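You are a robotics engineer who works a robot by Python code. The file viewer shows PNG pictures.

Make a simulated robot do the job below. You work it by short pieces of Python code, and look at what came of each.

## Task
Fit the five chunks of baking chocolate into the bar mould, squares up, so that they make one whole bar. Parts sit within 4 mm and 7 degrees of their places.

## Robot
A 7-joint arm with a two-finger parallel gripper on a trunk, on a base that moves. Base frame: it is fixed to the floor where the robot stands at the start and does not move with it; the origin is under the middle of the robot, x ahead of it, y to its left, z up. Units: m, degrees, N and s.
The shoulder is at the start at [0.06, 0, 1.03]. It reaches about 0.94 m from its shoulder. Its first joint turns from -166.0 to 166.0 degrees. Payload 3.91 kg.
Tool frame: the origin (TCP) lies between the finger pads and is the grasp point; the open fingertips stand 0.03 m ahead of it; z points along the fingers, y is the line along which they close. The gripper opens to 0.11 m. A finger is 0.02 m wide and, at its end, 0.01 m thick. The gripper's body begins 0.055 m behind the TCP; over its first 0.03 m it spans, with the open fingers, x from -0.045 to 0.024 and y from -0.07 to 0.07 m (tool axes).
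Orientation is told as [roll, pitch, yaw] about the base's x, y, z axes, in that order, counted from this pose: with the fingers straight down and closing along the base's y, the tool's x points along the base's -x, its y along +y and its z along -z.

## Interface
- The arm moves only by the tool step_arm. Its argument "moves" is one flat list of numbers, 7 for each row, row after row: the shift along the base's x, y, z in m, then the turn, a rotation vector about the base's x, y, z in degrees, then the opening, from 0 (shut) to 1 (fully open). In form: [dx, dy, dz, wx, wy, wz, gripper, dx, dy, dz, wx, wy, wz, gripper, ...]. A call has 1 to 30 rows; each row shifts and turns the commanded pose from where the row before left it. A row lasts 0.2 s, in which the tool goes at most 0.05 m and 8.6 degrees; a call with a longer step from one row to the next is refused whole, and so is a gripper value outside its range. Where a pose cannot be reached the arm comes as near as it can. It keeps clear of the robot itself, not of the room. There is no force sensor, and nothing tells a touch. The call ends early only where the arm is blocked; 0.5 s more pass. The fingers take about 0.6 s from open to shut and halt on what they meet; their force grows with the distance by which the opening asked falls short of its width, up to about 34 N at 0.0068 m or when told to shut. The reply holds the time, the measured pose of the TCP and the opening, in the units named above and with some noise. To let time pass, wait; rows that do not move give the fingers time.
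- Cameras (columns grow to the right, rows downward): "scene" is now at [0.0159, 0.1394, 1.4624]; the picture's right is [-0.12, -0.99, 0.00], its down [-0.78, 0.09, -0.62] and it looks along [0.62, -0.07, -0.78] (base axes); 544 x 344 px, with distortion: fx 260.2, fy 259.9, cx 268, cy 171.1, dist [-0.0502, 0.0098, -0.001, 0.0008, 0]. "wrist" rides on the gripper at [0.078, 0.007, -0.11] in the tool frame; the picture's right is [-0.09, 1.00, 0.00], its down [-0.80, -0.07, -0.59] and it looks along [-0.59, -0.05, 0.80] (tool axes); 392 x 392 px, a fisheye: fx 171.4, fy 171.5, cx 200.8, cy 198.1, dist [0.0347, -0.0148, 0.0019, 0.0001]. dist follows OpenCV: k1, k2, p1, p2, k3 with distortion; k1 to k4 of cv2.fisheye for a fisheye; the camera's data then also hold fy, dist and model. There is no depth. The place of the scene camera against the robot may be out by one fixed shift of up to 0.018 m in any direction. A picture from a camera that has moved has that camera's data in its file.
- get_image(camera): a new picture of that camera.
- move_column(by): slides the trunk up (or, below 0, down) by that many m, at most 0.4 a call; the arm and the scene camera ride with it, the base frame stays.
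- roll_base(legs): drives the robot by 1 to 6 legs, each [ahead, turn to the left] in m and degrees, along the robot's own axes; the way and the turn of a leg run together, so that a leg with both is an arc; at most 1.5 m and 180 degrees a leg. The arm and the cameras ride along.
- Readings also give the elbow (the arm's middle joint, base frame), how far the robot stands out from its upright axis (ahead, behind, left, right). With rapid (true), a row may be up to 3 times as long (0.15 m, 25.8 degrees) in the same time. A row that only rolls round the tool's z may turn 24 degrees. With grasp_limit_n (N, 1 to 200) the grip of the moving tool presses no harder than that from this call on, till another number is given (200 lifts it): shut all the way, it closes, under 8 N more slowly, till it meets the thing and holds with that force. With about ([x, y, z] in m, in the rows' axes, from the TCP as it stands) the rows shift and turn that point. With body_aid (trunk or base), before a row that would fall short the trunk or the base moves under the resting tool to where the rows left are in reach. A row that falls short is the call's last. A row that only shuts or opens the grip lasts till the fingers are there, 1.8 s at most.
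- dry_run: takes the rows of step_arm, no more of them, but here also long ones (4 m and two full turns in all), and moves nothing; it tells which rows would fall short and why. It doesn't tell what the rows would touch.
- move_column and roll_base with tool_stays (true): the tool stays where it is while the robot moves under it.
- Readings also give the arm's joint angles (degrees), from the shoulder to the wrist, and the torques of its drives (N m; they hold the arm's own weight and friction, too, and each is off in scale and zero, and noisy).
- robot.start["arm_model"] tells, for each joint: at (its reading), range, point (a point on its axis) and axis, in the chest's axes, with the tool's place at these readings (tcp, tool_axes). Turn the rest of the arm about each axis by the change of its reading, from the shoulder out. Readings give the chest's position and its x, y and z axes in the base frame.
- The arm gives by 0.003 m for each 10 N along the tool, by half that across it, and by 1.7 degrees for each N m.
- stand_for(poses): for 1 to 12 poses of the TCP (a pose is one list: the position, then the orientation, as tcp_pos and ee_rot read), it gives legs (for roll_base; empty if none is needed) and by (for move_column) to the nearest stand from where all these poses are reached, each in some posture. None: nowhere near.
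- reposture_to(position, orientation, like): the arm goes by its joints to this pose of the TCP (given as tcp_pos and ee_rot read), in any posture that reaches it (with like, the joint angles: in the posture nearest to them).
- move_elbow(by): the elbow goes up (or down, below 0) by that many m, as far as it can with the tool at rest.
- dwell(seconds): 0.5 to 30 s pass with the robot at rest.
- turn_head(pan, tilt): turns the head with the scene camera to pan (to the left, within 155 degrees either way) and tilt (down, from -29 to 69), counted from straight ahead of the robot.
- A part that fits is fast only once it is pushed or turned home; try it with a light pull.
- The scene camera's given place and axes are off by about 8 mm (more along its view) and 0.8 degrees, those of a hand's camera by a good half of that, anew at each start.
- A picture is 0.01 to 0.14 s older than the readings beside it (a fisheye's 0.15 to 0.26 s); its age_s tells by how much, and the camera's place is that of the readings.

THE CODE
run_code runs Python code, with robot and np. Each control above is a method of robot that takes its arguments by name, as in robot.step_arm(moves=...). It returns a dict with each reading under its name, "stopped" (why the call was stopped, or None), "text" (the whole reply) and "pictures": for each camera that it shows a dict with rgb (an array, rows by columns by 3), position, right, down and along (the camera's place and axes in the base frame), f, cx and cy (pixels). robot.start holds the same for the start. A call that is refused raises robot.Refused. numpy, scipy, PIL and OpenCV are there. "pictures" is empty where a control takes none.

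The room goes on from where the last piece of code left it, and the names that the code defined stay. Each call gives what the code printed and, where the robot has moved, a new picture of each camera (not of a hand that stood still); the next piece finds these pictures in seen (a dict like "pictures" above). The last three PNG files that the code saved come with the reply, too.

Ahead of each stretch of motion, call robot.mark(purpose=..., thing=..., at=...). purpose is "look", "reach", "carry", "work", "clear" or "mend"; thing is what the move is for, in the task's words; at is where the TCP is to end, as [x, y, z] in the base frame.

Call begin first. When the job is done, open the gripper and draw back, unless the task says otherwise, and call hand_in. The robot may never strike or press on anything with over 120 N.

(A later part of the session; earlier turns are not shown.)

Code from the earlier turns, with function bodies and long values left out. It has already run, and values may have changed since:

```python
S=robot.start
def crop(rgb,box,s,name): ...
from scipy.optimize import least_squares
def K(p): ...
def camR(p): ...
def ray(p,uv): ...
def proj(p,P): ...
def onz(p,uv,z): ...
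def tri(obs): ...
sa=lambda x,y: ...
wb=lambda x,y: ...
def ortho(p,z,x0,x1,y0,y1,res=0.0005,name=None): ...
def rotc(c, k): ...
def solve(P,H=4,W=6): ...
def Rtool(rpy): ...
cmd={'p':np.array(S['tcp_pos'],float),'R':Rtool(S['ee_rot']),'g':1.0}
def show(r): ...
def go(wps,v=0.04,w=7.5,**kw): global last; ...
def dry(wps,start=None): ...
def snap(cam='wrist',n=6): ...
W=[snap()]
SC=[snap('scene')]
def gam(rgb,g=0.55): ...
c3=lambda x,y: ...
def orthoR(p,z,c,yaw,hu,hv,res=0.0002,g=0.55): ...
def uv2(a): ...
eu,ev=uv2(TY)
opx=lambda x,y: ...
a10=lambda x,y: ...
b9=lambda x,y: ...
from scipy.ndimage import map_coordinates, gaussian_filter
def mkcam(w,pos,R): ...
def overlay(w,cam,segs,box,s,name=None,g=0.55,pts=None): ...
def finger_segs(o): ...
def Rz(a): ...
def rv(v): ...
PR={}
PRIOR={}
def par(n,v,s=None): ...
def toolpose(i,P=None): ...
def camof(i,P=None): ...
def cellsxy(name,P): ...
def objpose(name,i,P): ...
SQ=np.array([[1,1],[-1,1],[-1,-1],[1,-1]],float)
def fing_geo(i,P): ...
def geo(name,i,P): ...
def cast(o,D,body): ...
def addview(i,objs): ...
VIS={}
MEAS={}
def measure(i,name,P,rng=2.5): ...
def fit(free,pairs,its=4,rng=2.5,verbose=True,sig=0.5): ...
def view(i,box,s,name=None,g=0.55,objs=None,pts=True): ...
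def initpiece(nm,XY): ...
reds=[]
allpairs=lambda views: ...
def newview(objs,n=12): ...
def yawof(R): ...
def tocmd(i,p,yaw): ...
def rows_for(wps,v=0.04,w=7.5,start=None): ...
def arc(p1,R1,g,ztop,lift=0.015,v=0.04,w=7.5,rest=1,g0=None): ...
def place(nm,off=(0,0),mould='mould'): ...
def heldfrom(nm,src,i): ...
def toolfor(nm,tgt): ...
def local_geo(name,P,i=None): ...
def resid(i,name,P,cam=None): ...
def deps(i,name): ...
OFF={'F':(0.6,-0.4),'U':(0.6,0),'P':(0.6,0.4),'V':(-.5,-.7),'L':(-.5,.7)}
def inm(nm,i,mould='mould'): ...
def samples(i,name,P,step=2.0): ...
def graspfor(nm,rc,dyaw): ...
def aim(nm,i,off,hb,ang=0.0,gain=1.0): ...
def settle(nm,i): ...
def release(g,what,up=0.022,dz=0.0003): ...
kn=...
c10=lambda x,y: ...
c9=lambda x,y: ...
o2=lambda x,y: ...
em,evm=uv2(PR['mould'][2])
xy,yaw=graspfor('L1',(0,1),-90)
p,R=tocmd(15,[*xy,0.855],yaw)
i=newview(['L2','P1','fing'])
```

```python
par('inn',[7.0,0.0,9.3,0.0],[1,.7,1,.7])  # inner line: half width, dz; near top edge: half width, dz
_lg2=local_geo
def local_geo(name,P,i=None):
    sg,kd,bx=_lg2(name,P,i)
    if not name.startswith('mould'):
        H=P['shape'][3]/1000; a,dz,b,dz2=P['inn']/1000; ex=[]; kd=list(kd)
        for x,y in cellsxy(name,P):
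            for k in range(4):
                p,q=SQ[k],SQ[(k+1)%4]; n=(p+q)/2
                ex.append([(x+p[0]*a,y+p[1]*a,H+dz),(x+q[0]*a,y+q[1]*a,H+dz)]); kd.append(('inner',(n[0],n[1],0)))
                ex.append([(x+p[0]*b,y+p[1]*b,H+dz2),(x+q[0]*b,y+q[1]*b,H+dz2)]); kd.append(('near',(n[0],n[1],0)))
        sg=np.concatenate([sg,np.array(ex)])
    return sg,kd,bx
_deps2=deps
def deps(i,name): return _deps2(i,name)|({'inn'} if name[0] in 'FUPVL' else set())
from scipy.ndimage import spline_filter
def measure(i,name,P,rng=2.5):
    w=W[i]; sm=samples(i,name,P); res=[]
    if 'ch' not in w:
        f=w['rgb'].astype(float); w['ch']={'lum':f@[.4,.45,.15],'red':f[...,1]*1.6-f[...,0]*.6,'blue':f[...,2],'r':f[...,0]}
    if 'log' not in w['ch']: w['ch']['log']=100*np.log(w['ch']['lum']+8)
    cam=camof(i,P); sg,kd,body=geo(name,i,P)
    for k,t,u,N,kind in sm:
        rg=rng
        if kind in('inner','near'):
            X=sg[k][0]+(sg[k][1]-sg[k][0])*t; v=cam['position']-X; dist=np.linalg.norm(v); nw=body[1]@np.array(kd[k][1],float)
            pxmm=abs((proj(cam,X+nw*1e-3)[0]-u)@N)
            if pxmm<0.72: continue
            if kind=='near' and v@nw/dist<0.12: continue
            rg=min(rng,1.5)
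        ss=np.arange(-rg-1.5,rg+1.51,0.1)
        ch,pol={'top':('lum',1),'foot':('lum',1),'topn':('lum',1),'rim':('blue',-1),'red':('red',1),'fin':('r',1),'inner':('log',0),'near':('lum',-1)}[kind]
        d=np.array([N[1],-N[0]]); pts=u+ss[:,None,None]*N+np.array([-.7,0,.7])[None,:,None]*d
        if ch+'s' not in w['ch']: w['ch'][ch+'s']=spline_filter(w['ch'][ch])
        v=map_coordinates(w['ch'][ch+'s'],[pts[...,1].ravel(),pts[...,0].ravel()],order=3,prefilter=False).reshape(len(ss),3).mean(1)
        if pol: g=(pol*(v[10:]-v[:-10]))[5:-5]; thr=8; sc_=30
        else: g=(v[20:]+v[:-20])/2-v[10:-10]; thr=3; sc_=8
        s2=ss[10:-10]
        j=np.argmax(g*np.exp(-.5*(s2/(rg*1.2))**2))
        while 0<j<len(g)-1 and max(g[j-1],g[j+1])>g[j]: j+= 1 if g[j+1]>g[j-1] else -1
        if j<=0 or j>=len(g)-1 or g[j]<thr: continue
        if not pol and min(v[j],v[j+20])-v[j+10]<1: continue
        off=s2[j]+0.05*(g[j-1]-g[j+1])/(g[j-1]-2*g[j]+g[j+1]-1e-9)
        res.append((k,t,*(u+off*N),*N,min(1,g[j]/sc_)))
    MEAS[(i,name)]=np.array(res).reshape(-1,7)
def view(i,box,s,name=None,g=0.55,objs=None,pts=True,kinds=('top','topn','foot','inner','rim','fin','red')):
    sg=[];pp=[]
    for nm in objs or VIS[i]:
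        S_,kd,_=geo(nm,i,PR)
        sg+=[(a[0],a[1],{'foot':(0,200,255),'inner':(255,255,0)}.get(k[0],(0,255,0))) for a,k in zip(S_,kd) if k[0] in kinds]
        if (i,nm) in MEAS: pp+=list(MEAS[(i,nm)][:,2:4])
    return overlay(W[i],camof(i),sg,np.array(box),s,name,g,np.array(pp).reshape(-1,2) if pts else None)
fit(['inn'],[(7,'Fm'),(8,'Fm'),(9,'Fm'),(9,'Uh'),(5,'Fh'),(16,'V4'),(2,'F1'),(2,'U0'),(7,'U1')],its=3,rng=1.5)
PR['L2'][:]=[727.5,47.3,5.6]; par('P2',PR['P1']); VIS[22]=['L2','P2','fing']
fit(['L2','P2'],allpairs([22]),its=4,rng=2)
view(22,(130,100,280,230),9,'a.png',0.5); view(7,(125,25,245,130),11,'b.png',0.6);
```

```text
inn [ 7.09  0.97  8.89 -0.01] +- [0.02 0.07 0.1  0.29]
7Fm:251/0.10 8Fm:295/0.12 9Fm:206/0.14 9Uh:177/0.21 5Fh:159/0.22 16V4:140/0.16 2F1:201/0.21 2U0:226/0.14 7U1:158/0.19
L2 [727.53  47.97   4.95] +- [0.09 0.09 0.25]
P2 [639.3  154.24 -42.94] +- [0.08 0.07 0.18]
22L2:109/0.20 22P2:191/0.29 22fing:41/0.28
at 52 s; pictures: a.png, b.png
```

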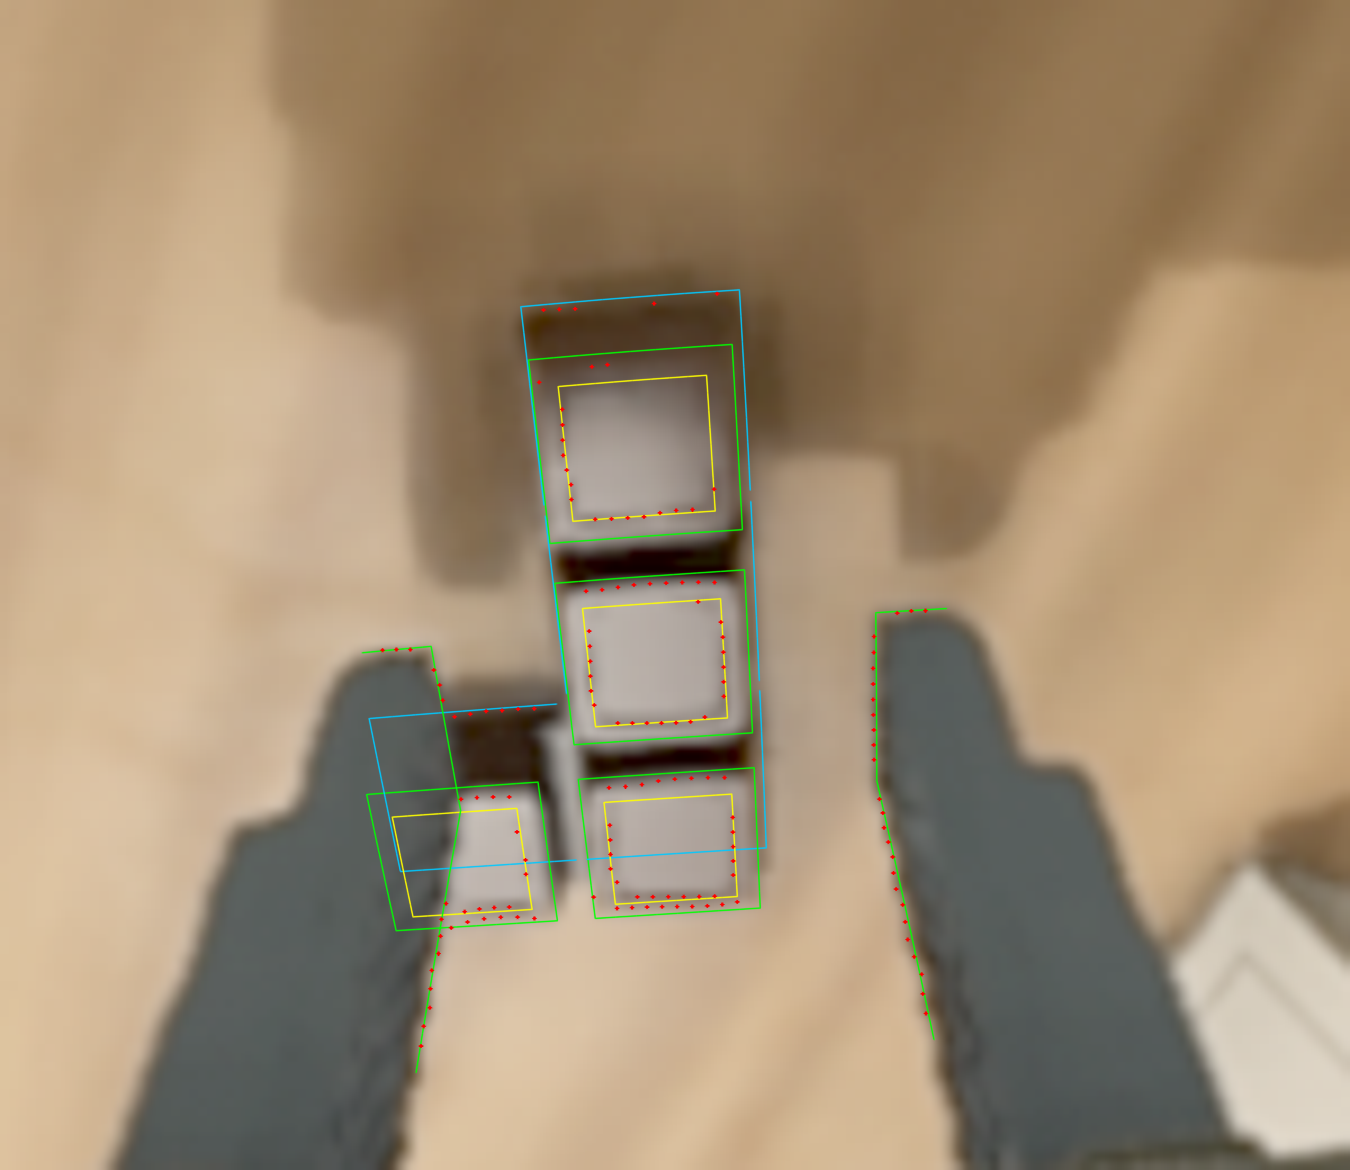

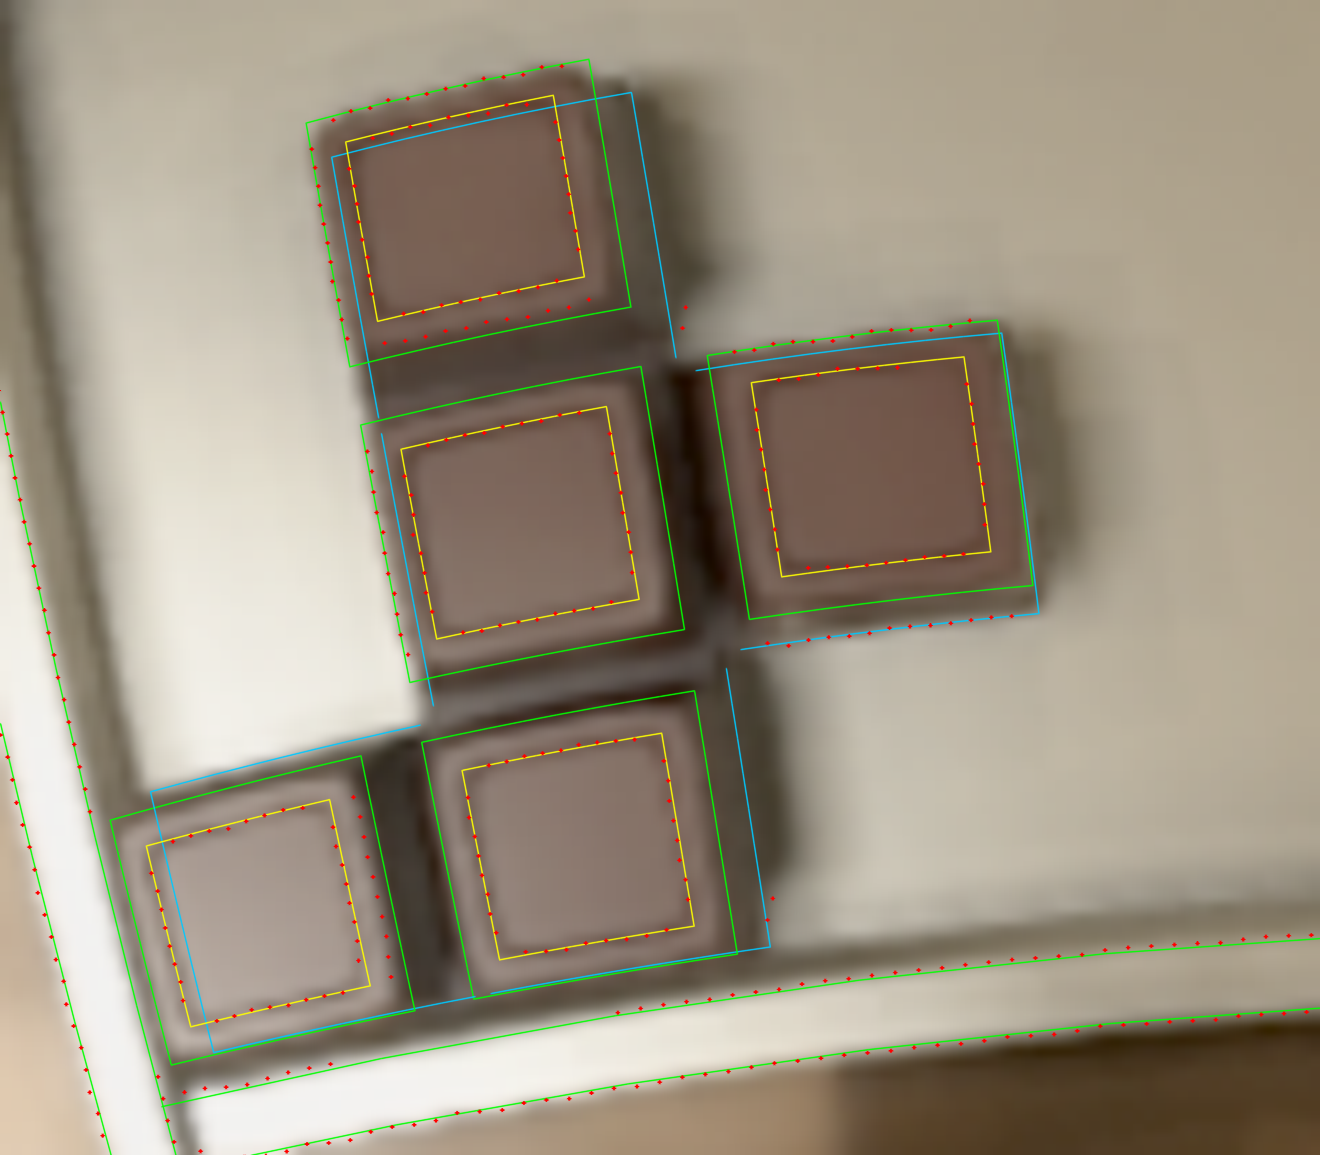

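```python
def addview(i,objs):
    par('v%d'%i,[0]*6,[.8,.8,1.0,.1,.1,.1]); VIS[i]=objs
addview(22,VIS[22])
fit(['v22','L2','P2'],allpairs([22]),its=3,rng=1.5)
print(toolpose(22)[0],toolpose(22)[0]-cmd['p'])
xy,yaw=graspfor('L2',(0,1),-90)
p,R=tocmd(22,[*xy,0.8355],yaw); print(p-cmd['p'])
r=go([(p+[0,0,0.007],R,cmd['g'],1),(p,R,cmd['g'],1),(p,R,cmd['g'],1)])
r=go([(p,R,0,1),(p,R,0,1)],grasp_limit_n=22)
par('L3',PR['L2'])
i=newview(['L3','P2','fing'])
fit(['L3','v%d'%i],allpairs([i]),its=3,rng=2)
print(toolpose(i)[0],yawof(toolpose(i)[1]))
heldfrom('Lh','L3',i)
view(i,(150,120,260,230),11,'a.png',0.5);
```

```text
v22 [0.   0.   2.15 0.04 0.04 0.  ] +- [0.79 0.79 0.31 0.09 0.09 0.1 ]
L2 [727.5   46.87   5.04] +- [0.8  0.82 0.27]
P2 [637.89 154.49 -42.75] +- [0.84 0.82 0.19]
22L2:109/0.17 22P2:190/0.08 22fing:42/0.29
[0.7282 0.0469 0.8566] [ 0.0021 -0.0001  0.0007]
[-0.0007 -0.     -0.0211]
{'t': 52.7, 'tcp_pos': [0.7269, 0.0454, 0.8334], 'ee_rot': [0.1, -0.1, -85.1], 'opening': 0.042, 'stopped': None, 'joint angles': [-12.9, 61.4, -18.8, 60.9, 19.0, 60.3, 79.1], 'joint torques': [-0.74, -24.39, -1.98, -4.68, 0.07, -0.04, -0.09]}
{'t': 54.1, 'tcp_pos': [0.7272, 0.0459, 0.8336], 'ee_rot': [0.1, -0.2, -85.1], 'opening': 0.0219, 'stopped': None, 'joint angles': [-13.0, 61.4, -18.8, 60.7, 19.0, 60.5, 79.2], 'joint torques': [-0.05, -24.39, -2.01, -5.4, 0.06, 0.06, -0.04]}
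L3 [727.92  47.21   5.13] +- [0.23 0.25 0.29]
v23 [ 2.17 -0.62 -0.4  -0.01 -0.02 -0.07] +- [0.21 0.16 0.26 0.09 0.09 0.08]
23L3:94/0.22 23P2:206/0.13 23fing:4/0.43
[0.7281 0.0479 0.8345] -85.06298287230038
Lh [  0.6082  -0.3359  90.1941 -33.0168   0.       0.    ]
at 54 s; pictures: scene, wrist, a.png
```

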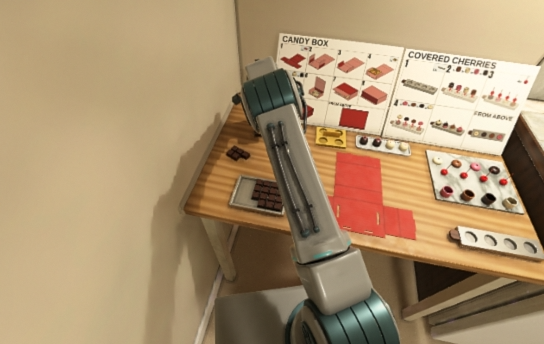

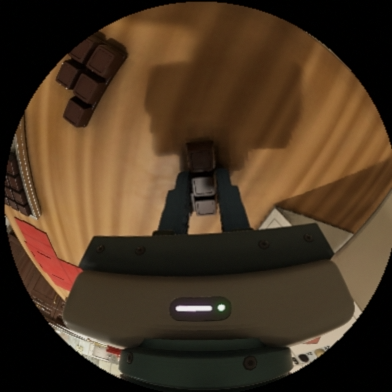

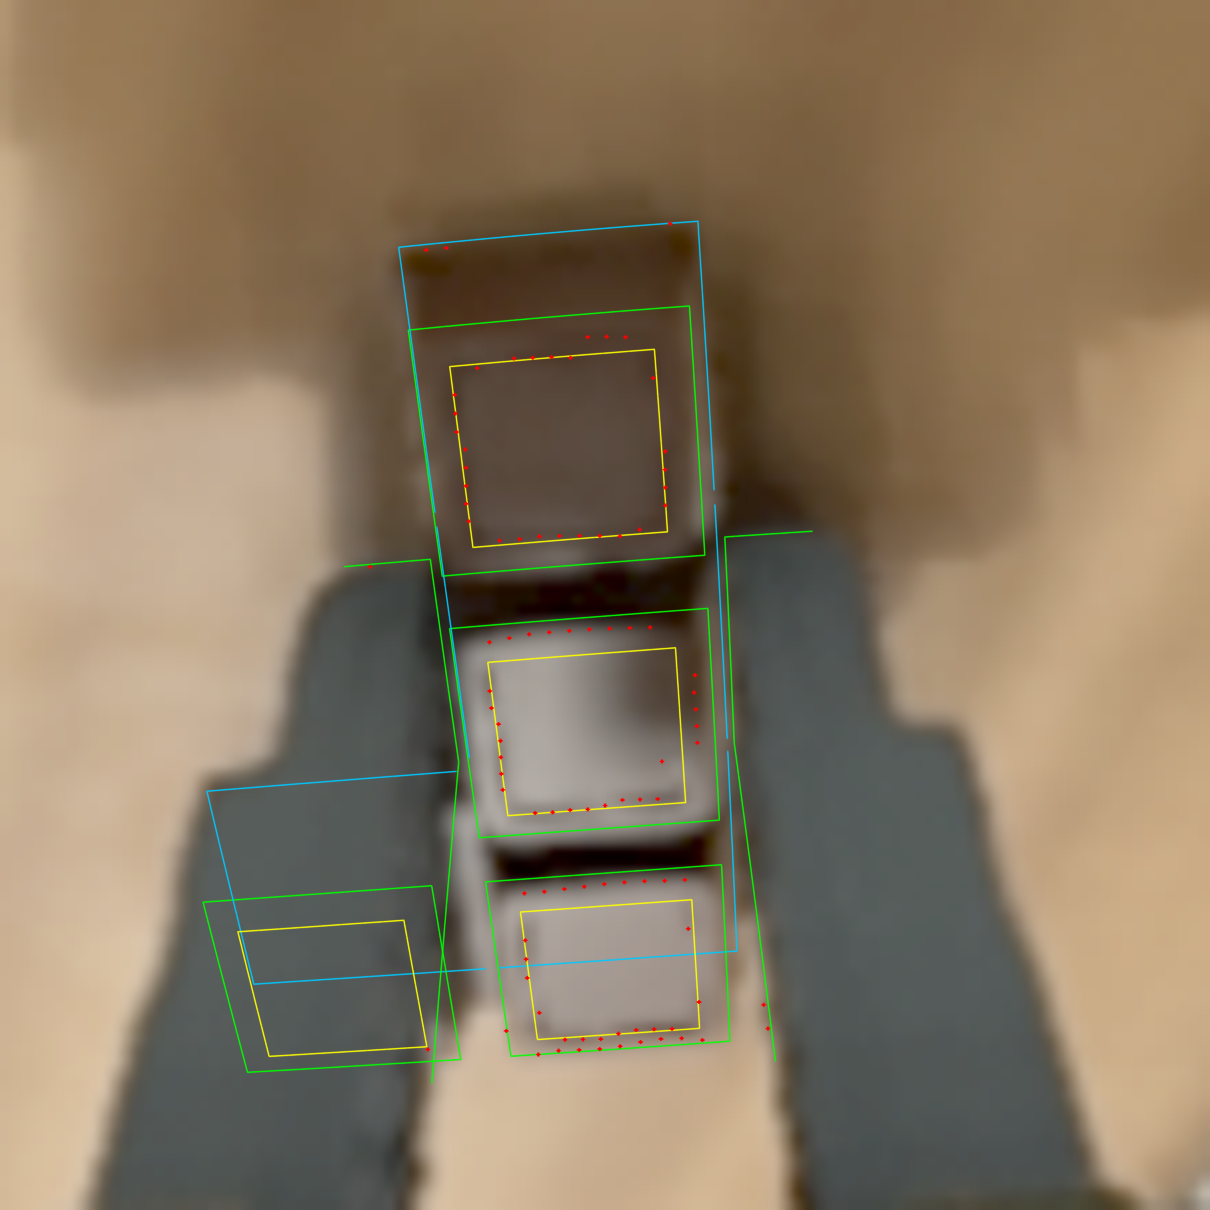

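```python
OFF['L']=(-0.7,0.7)
PRIOR['Lh']=(PR['Lh'].copy(),np.array([1,1,1,0.5,.5,.7]))
tg=place('L',OFF['L']); xy,yaw=toolfor('Lh',tg); print(tg,xy,yaw)
p,R=tocmd(9,[*xy,0.8615],yaw)
print(dry([(p,R,0),(p-[0,0,0.02],R,0)]))
robot.mark(purpose='carry',thing='L-shaped chunk into the bar mould',at=[xy[0],xy[1],0.846])
c0=cmd['p'].copy()
wps=[(c0+[0,0,0.006],cmd['R'].copy(),0,1)]+arc(p,R,0,0.882,lift=0.020,rest=2,w=7.8)
r=go(wps,v=0.05,w=8.55)
i=newview(['mould','Fm','Um','Vm','Lh','fing']+reds)
fit(['v%d'%i,'Lh','Um','Vm','Fm'],allpairs([i]),its=3,rng=2)
for n in('Lh','Um','Vm','Fm'): inm(n,i)
print(toolpose(i)[0]-cmd['p'],yawof(toolpose(i)[1]))
view(i,(100,35,260,230),8,'a.png',0.5);
```

```text
[432.6039 134.0112 160.269 ] [0.4321 0.1336] 70.07483842547623
every row is in reach
{'t': 59.6, 'tcp_pos': [0.4329, 0.1346, 0.8626], 'ee_rot': [-0.1, -0.2, 69.8], 'opening': 0.0219, 'stopped': None, 'joint angles': [-4.9, 26.3, 17.3, 126.5, -15.7, 28.9, -35.5], 'joint torques': [0.49, -13.68, 0.5, -3.71, 0.15, 0.11, -0.06]}
v24 [ 0.02  0.52  0.3  -0.02  0.02  0.02] +- [0.12 0.1  0.16 0.08 0.09 0.05]
Lh [  0.56  -0.46  90.01 -32.95  -0.01  -0.22] +- [0.25 0.19 0.37 0.37 0.49 0.38]
Um [470.75  93.74  70.29] +- [0.11 0.11 0.18]
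Vm [ 423.72   34.92 -110.34] +- [0.08 0.08 0.12]
Fm [458.57  59.49  70.19] +- [0.09 0.08 0.14]
24mould:324/0.15 24Fm:180/0.11 24Um:164/0.16 24Vm:201/0.13 24Lh:70/0.16 24fing:7/0.70
Lh off place: du -0.79 dv 0.60 angle -0.49, underside 27.2 above the table
Um off place: du 0.80 dv -0.33 angle 0.02, underside 7.3 above the table
Vm off place: du 0.39 dv 0.43 angle -0.61, underside 7.3 above the table
Fm off place: du 0.90 dv -0.68 angle -0.08, underside 7.3 above the table
[ 0.0003 -0.0013 -0.0004] 69.76792639936173
at 60 s; pictures: scene, wrist, a.png
```

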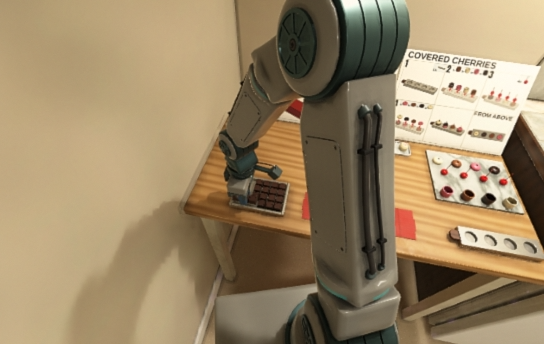

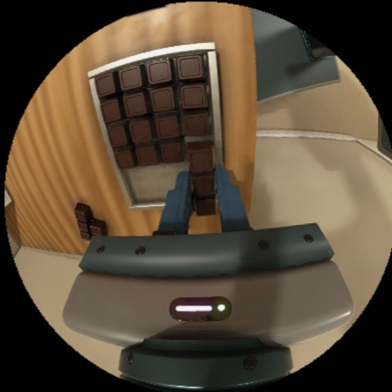

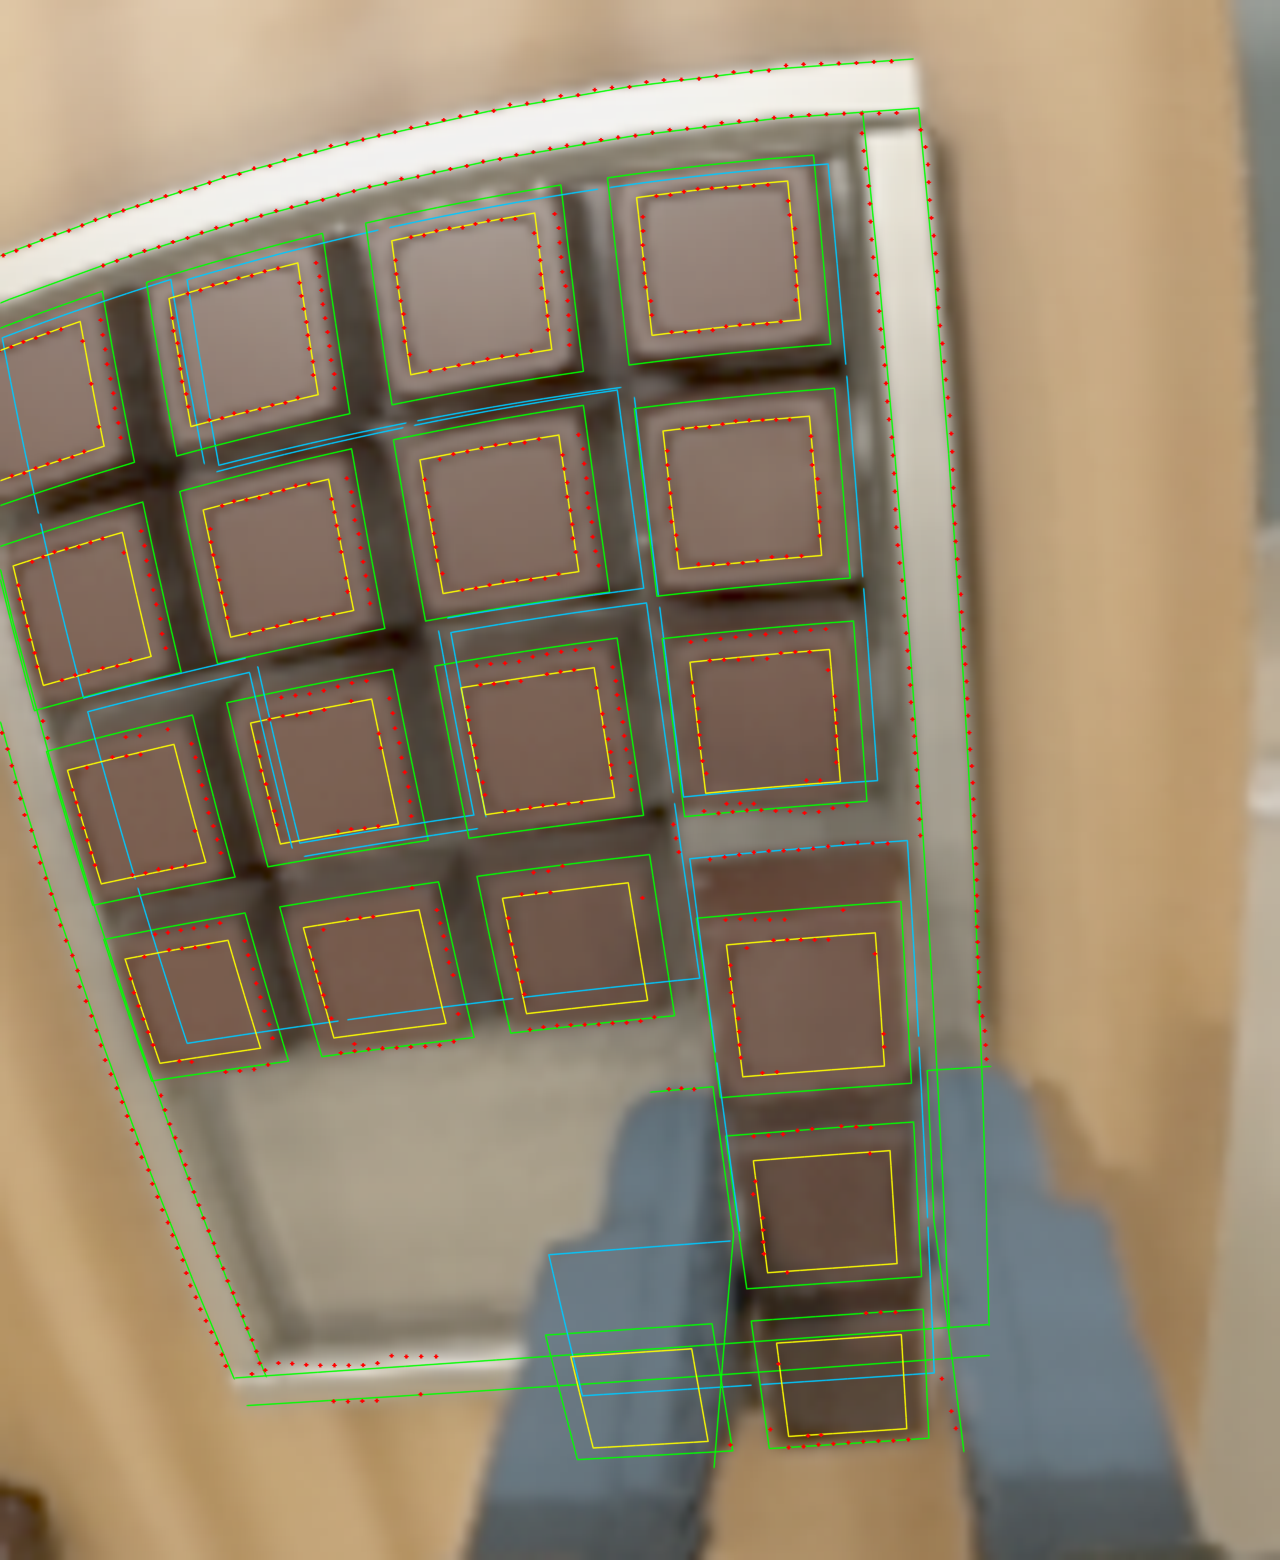

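```python
OFF['L']=(-0.6,0.9)
p,R=aim('Lh',24,OFF['L'],5.6,0.0)
r=go([(p+[0,0,0.008],R,0,1),(p+[0,0,0.003],R,0,1),(p,R,0,1),(p,R,0,2)])
i=newview(['mould','Fm','Um','Vm','Lh','fing']+reds)
fit(['v%d'%i],allpairs([i]),its=2,rng=2)
d,a=inm('Lh',i)
print(toolpose(i)[0]-cmd['p'],yawof(toolpose(i)[1]))
view(i,(110,90,260,235),9,'a.png',0.5);
```

```text
{'t': 60.7, 'tcp_pos': [0.4323, 0.1337, 0.8475], 'ee_rot': [-0.2, -0.3, 70.3], 'opening': 0.0219, 'stopped': None, 'joint angles': [-5.8, 28.2, 16.3, 126.6, -16.9, 26.9, -34.9], 'joint torques': [0.0, -14.26, 0.43, -2.94, 0.03, 0.07, -0.04]}
v25 [-0.45 -0.67 -0.01 -0.08  0.01  0.  ] +- [0.07 0.05 0.12 0.07 0.07 0.03]
25mould:346/0.18 25Fm:202/0.11 25Um:185/0.18 25Vm:206/0.13 25Lh:65/0.20 25fing:7/0.66
Lh off place: du -0.69 dv 0.79 angle -0.03, underside 13.2 above the table
[ 0.0003 -0.0013 -0.0001] 70.228048403751
at 61 s; pictures: scene, wrist, a.png
```

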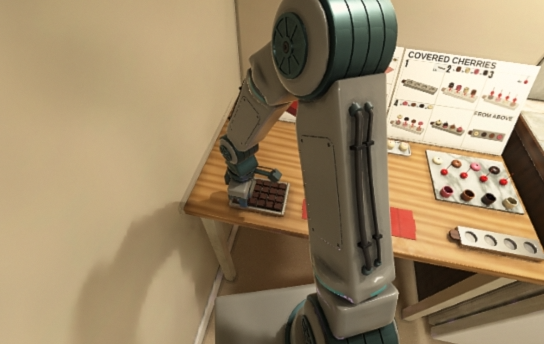

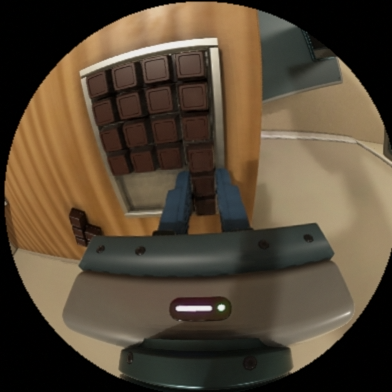

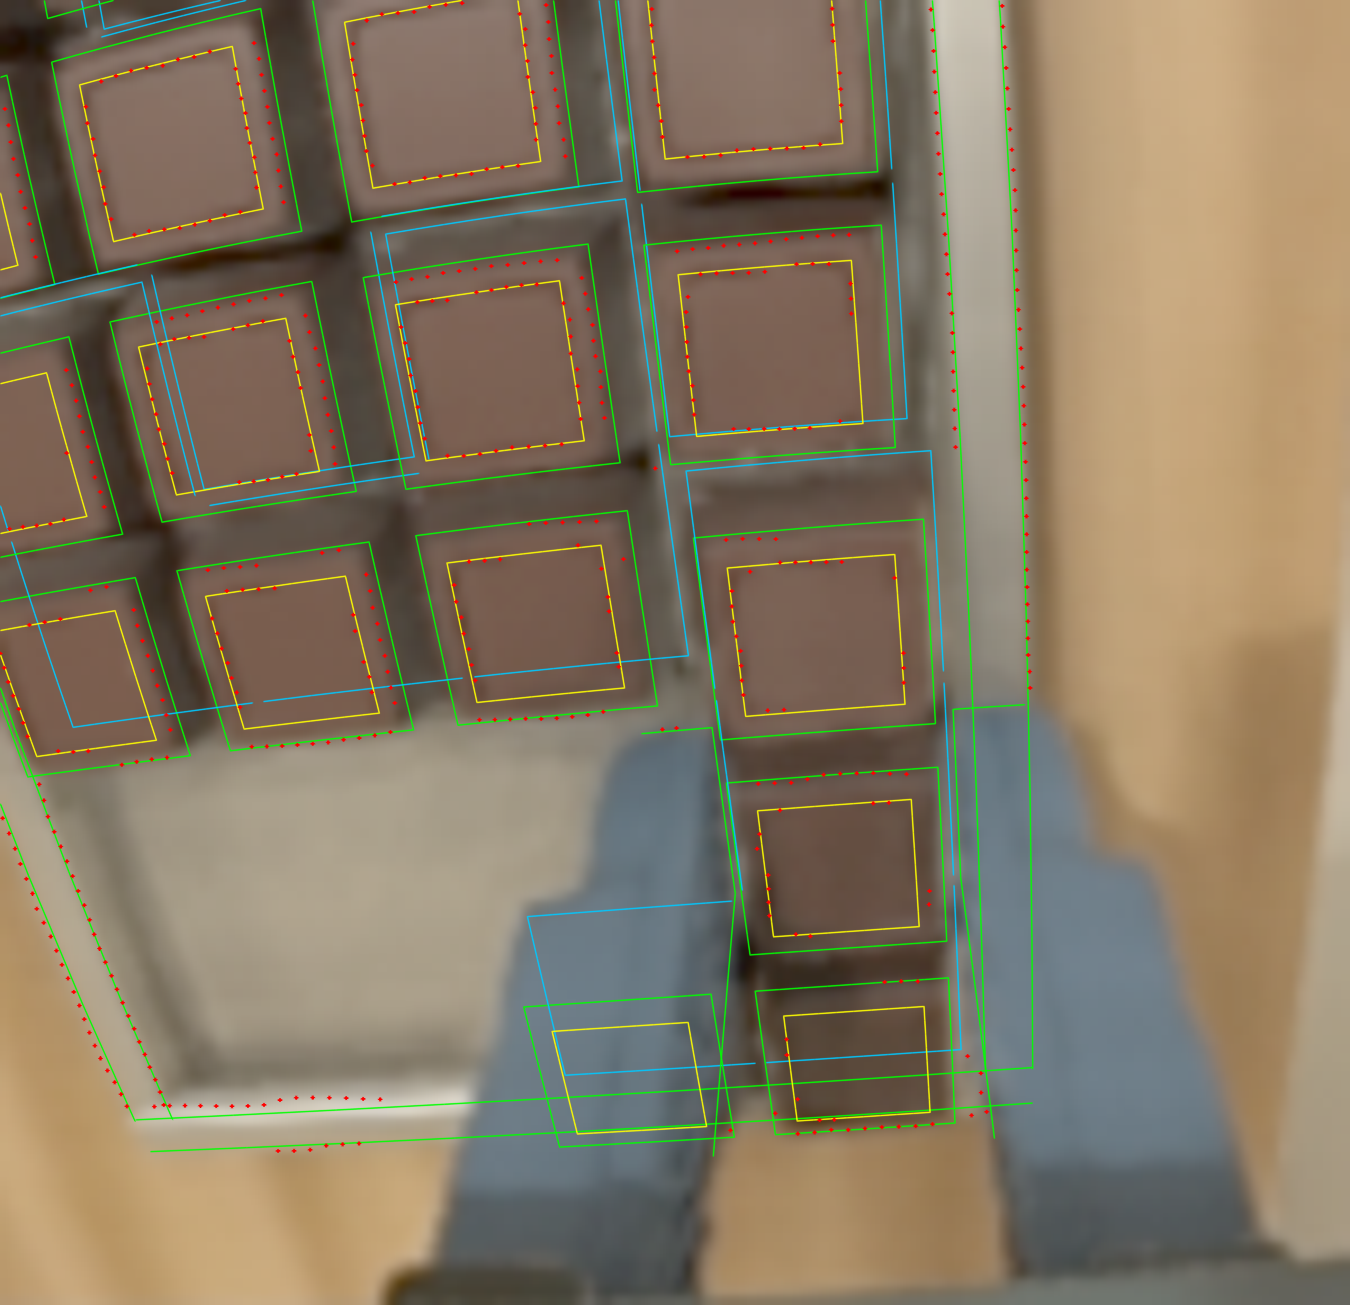

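```python
# correct the scene camera with known points
def mc(su,sv): 
    m=PR['mould']; return np.r_[m[:2]/1000+Rz(m[2])[:2,:2]@[su*.0562,sv*.0803],0.816]
def tip(k,s): pt,Rt=toolpose(k); return pt+Rt@[0,s*(W[k]['opening']/2+.005),.03]
P3=list(kn)+[mc(-1,1),mc(-1,-1),mc(1,-1),mc(1,1),tip(1,1),tip(1,-1),tip(0,1),tip(0,-1)]
P2=[c10(840,258),c10(848,208),c10(420,178),c10(520,555),c10(308,395),c10(143,893),c10(688,1000),c10(745,680),c10(250,597),c10(358,160),c10(772,217),c3(519,499),sa(288,403)]
def scam(x): return mkcam(SC[0],SC[0]['position']+x[:3],rv(x[3:])@camR(SC[0]))
o=least_squares(lambda x:np.r_[(proj(scam(x),P3)-P2).ravel(),x[:3]/0.03],np.zeros(6)); print(o.x,np.abs(o.fun).max()); scx=o.x
cs=scam(scx)
am=S['arm_model']; j6=np.array(am['point'][5])+S['chest position']; ax=np.array(am['axis'][5])
for s in(0,.03,.04,.05,.06,.07): print(s,proj(cs,j6+s*ax)*3)
th=np.linspace(0,2*np.pi,25); e1=np.cross(ax,[0,0,1]); segs=[]
for s,rr in[(0.04,.045),(0.055,0.03)]:
    C=[j6+s*ax+rr*(np.cos(t)*e1+np.sin(t)*np.array([0,0,1])) for t in th]; segs+=[(C[k],C[k+1]) for k in range(24)]
pt,Rt=toolpose(0)
for z in(-.055,-.085,-.12):
    C=[pt+Rt@[x,y,z] for x,y in[(-.045,-.07),(-.045,.07),(.024,.07),(.024,-.07)]]; segs+=[(C[k],C[(k+1)%4],(255,0,0)) for k in range(4)]
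overlay(SC[0],cs,segs,np.array((110,0,270,180)),7,'a.png',0.6)
# wall: the vertical corner of the room and the skirting
for uv in[(242,88),(238,40),(235,2)]:
    d=ray(cs,uv)[0]; o_=cs['position']
    if uv[1]==88: X=onz(cs,uv,0.8015)[0]; u0=X[:2]@eu
    X=o_+d*(u0-o_[:2]@eu)/(d[:2]@eu); print('corner',X[:2]@eu,X[:2]@ev,X[2])
print('floor line',[np.round(q[:2]@ev,3) for q in onz(camof(14),[c3(748,20),c3(765,280),c3(728,20),c3(742,280)],0.0)],[np.round(q[:2]@ev,3) for q in onz(camof(14),[c3(748,20),c3(765,280)],0.08)])
crop(gam(W[22]['rgb'],0.6),(210,0,392,182),6,'b.png')
```

```text
[ 0.0093 -0.0142  0.0059 -0.377  -0.0514 -1.0288] 0.978468066744
0 [[515.3605 116.9593]]
0.03 [[446.8416 140.2841]]
0.04 [[422.8873 148.5209]]
0.05 [[398.3508 157.0007]]
0.06 [[373.2166 165.7311]]
0.07 [[347.4684 174.7194]]
corner 0.9369733569513629 0.4301810594121361 0.8014999999999999
corner 0.9369733569513631 0.43094684470632105 1.0125784572517844
corner 0.936973356951363 0.4310026684575874 1.1432095573044163
floor line [np.float64(0.49), np.float64(0.486), np.float64(0.454), np.float64(0.442)] [np.float64(0.465), np.float64(0.462)]
at 61 s; pictures: a.png, b.png
```

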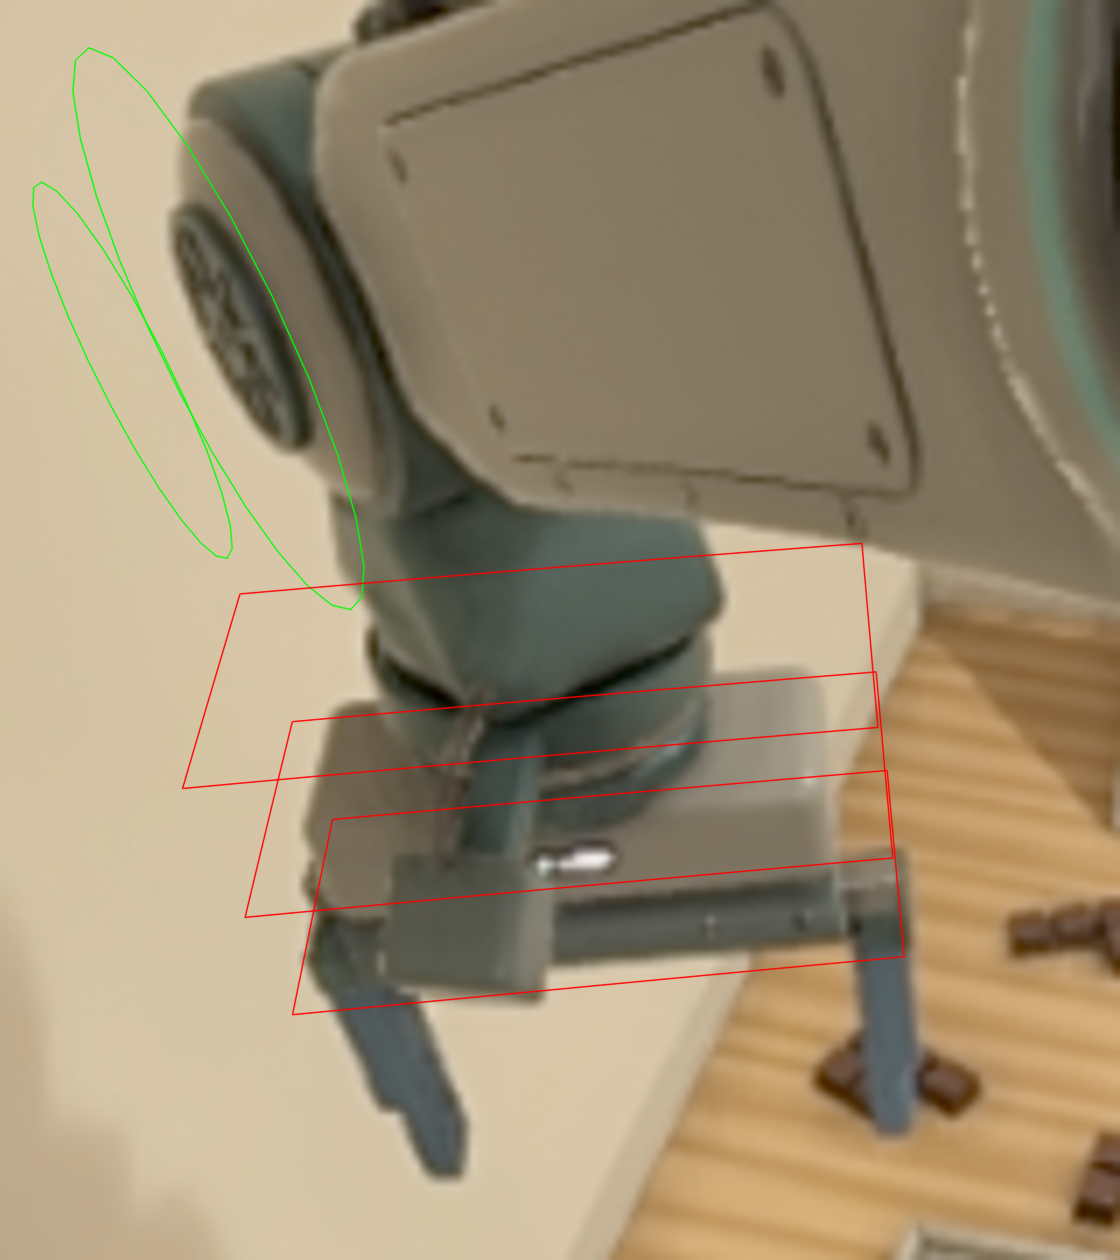

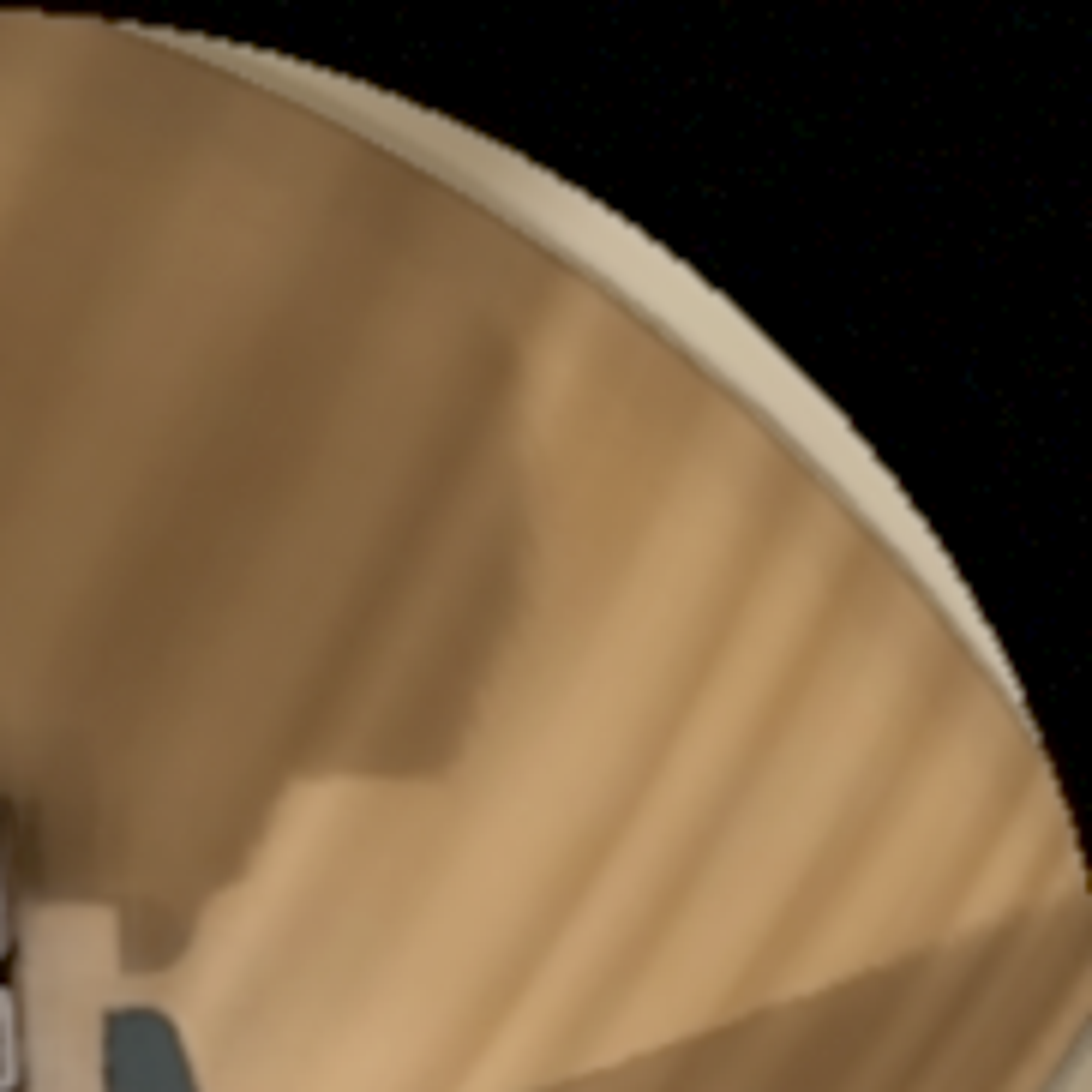

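```python
settle('L',25)
release(0.28,'L-shaped chunk in the bar mould',up=0.024,dz=-0.0002)
i=newview(['mould','Fm','Um','Vm','Lm','fing']+reds)
fit(['v%d'%i,'Lm'],allpairs([i]),its=3,rng=2)
d,a=inm('Lm',i)
view(i,(110,90,260,235),9,'a.png',0.5)
assert np.abs(d).max()<2.2 and abs(a)<2.5
xy,yaw=graspfor('P2',(0.5,0.55),90); print(xy,yaw)
p,R=tocmd(24,[*xy,0.857],yaw)
print(dry([(p,R,0.56),(p-[0,0,0.02],R,0.56)]))
robot.mark(purpose='reach',thing='P-shaped chunk of baking chocolate',at=[xy[0],xy[1],0.840])
r=go(arc(p,R,0.56,0.88,lift=0,rest=2),v=0.05,w=8.5)
par('P3',PR['P2'])
i=newview(['P3','fing'])
fit(['P3','v%d'%i],allpairs([i]),its=3,rng=2.5)
print(toolpose(i)[0],toolpose(i)[0]-cmd['p'],yawof(toolpose(i)[1]))
view(i,(135,115,275,225),10,'b.png',0.5);
```

```text
{'t': 62.2, 'tcp_pos': [0.4331, 0.1334, 0.8695], 'ee_rot': [-0.2, -0.3, 70.3], 'opening': 0.0314, 'stopped': None, 'joint angles': [-4.1, 25.1, 18.2, 126.3, -15.0, 30.4, -36.6], 'joint torques': [-0.69, -14.07, 0.85, -3.44, 0.15, 0.11, 0.01]}
v26 [-0.04  0.17  0.06 -0.01 -0.02 -0.07] +- [0.1  0.08 0.13 0.07 0.07 0.04]
Lm [433.73 132.19 160.91] +- [0.22 0.19 0.53]
26mould:338/0.14 26Fm:178/0.09 26Um:171/0.14 26Vm:177/0.11 26Lm:49/0.29 26fing:33/0.55
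Lm off place: du 0.97 dv -0.63 angle 0.64, underside 7.3 above the table
[0.6371 0.1536] 47.25221079150805
every row is in reach
{'t': 64.2, 'tcp_pos': [0.6374, 0.1545, 0.8562], 'ee_rot': [0.2, 0.3, 47.7], 'opening': 0.061, 'stopped': None, 'joint angles': [-7.7, 48.2, 11.5, 82.4, -11.1, 50.7, -25.2], 'joint torques': [-0.05, -21.44, 0.81, -4.65, 0.02, -0.03, -0.11]}
P3 [637.62 155.22 -42.63] +- [0.84 0.84 0.29]
v27 [ 0.    0.    0.17 -0.    0.   -0.  ] +- [0.8  0.8  0.65 0.1  0.1  0.1 ]
27P3:66/0.18 27fing:52/0.06
[0.6355 0.1533 0.8567] [-0.0013 -0.0015 -0.0007] 47.576958660519075
at 64 s; pictures: scene, wrist, a.png, b.png
```

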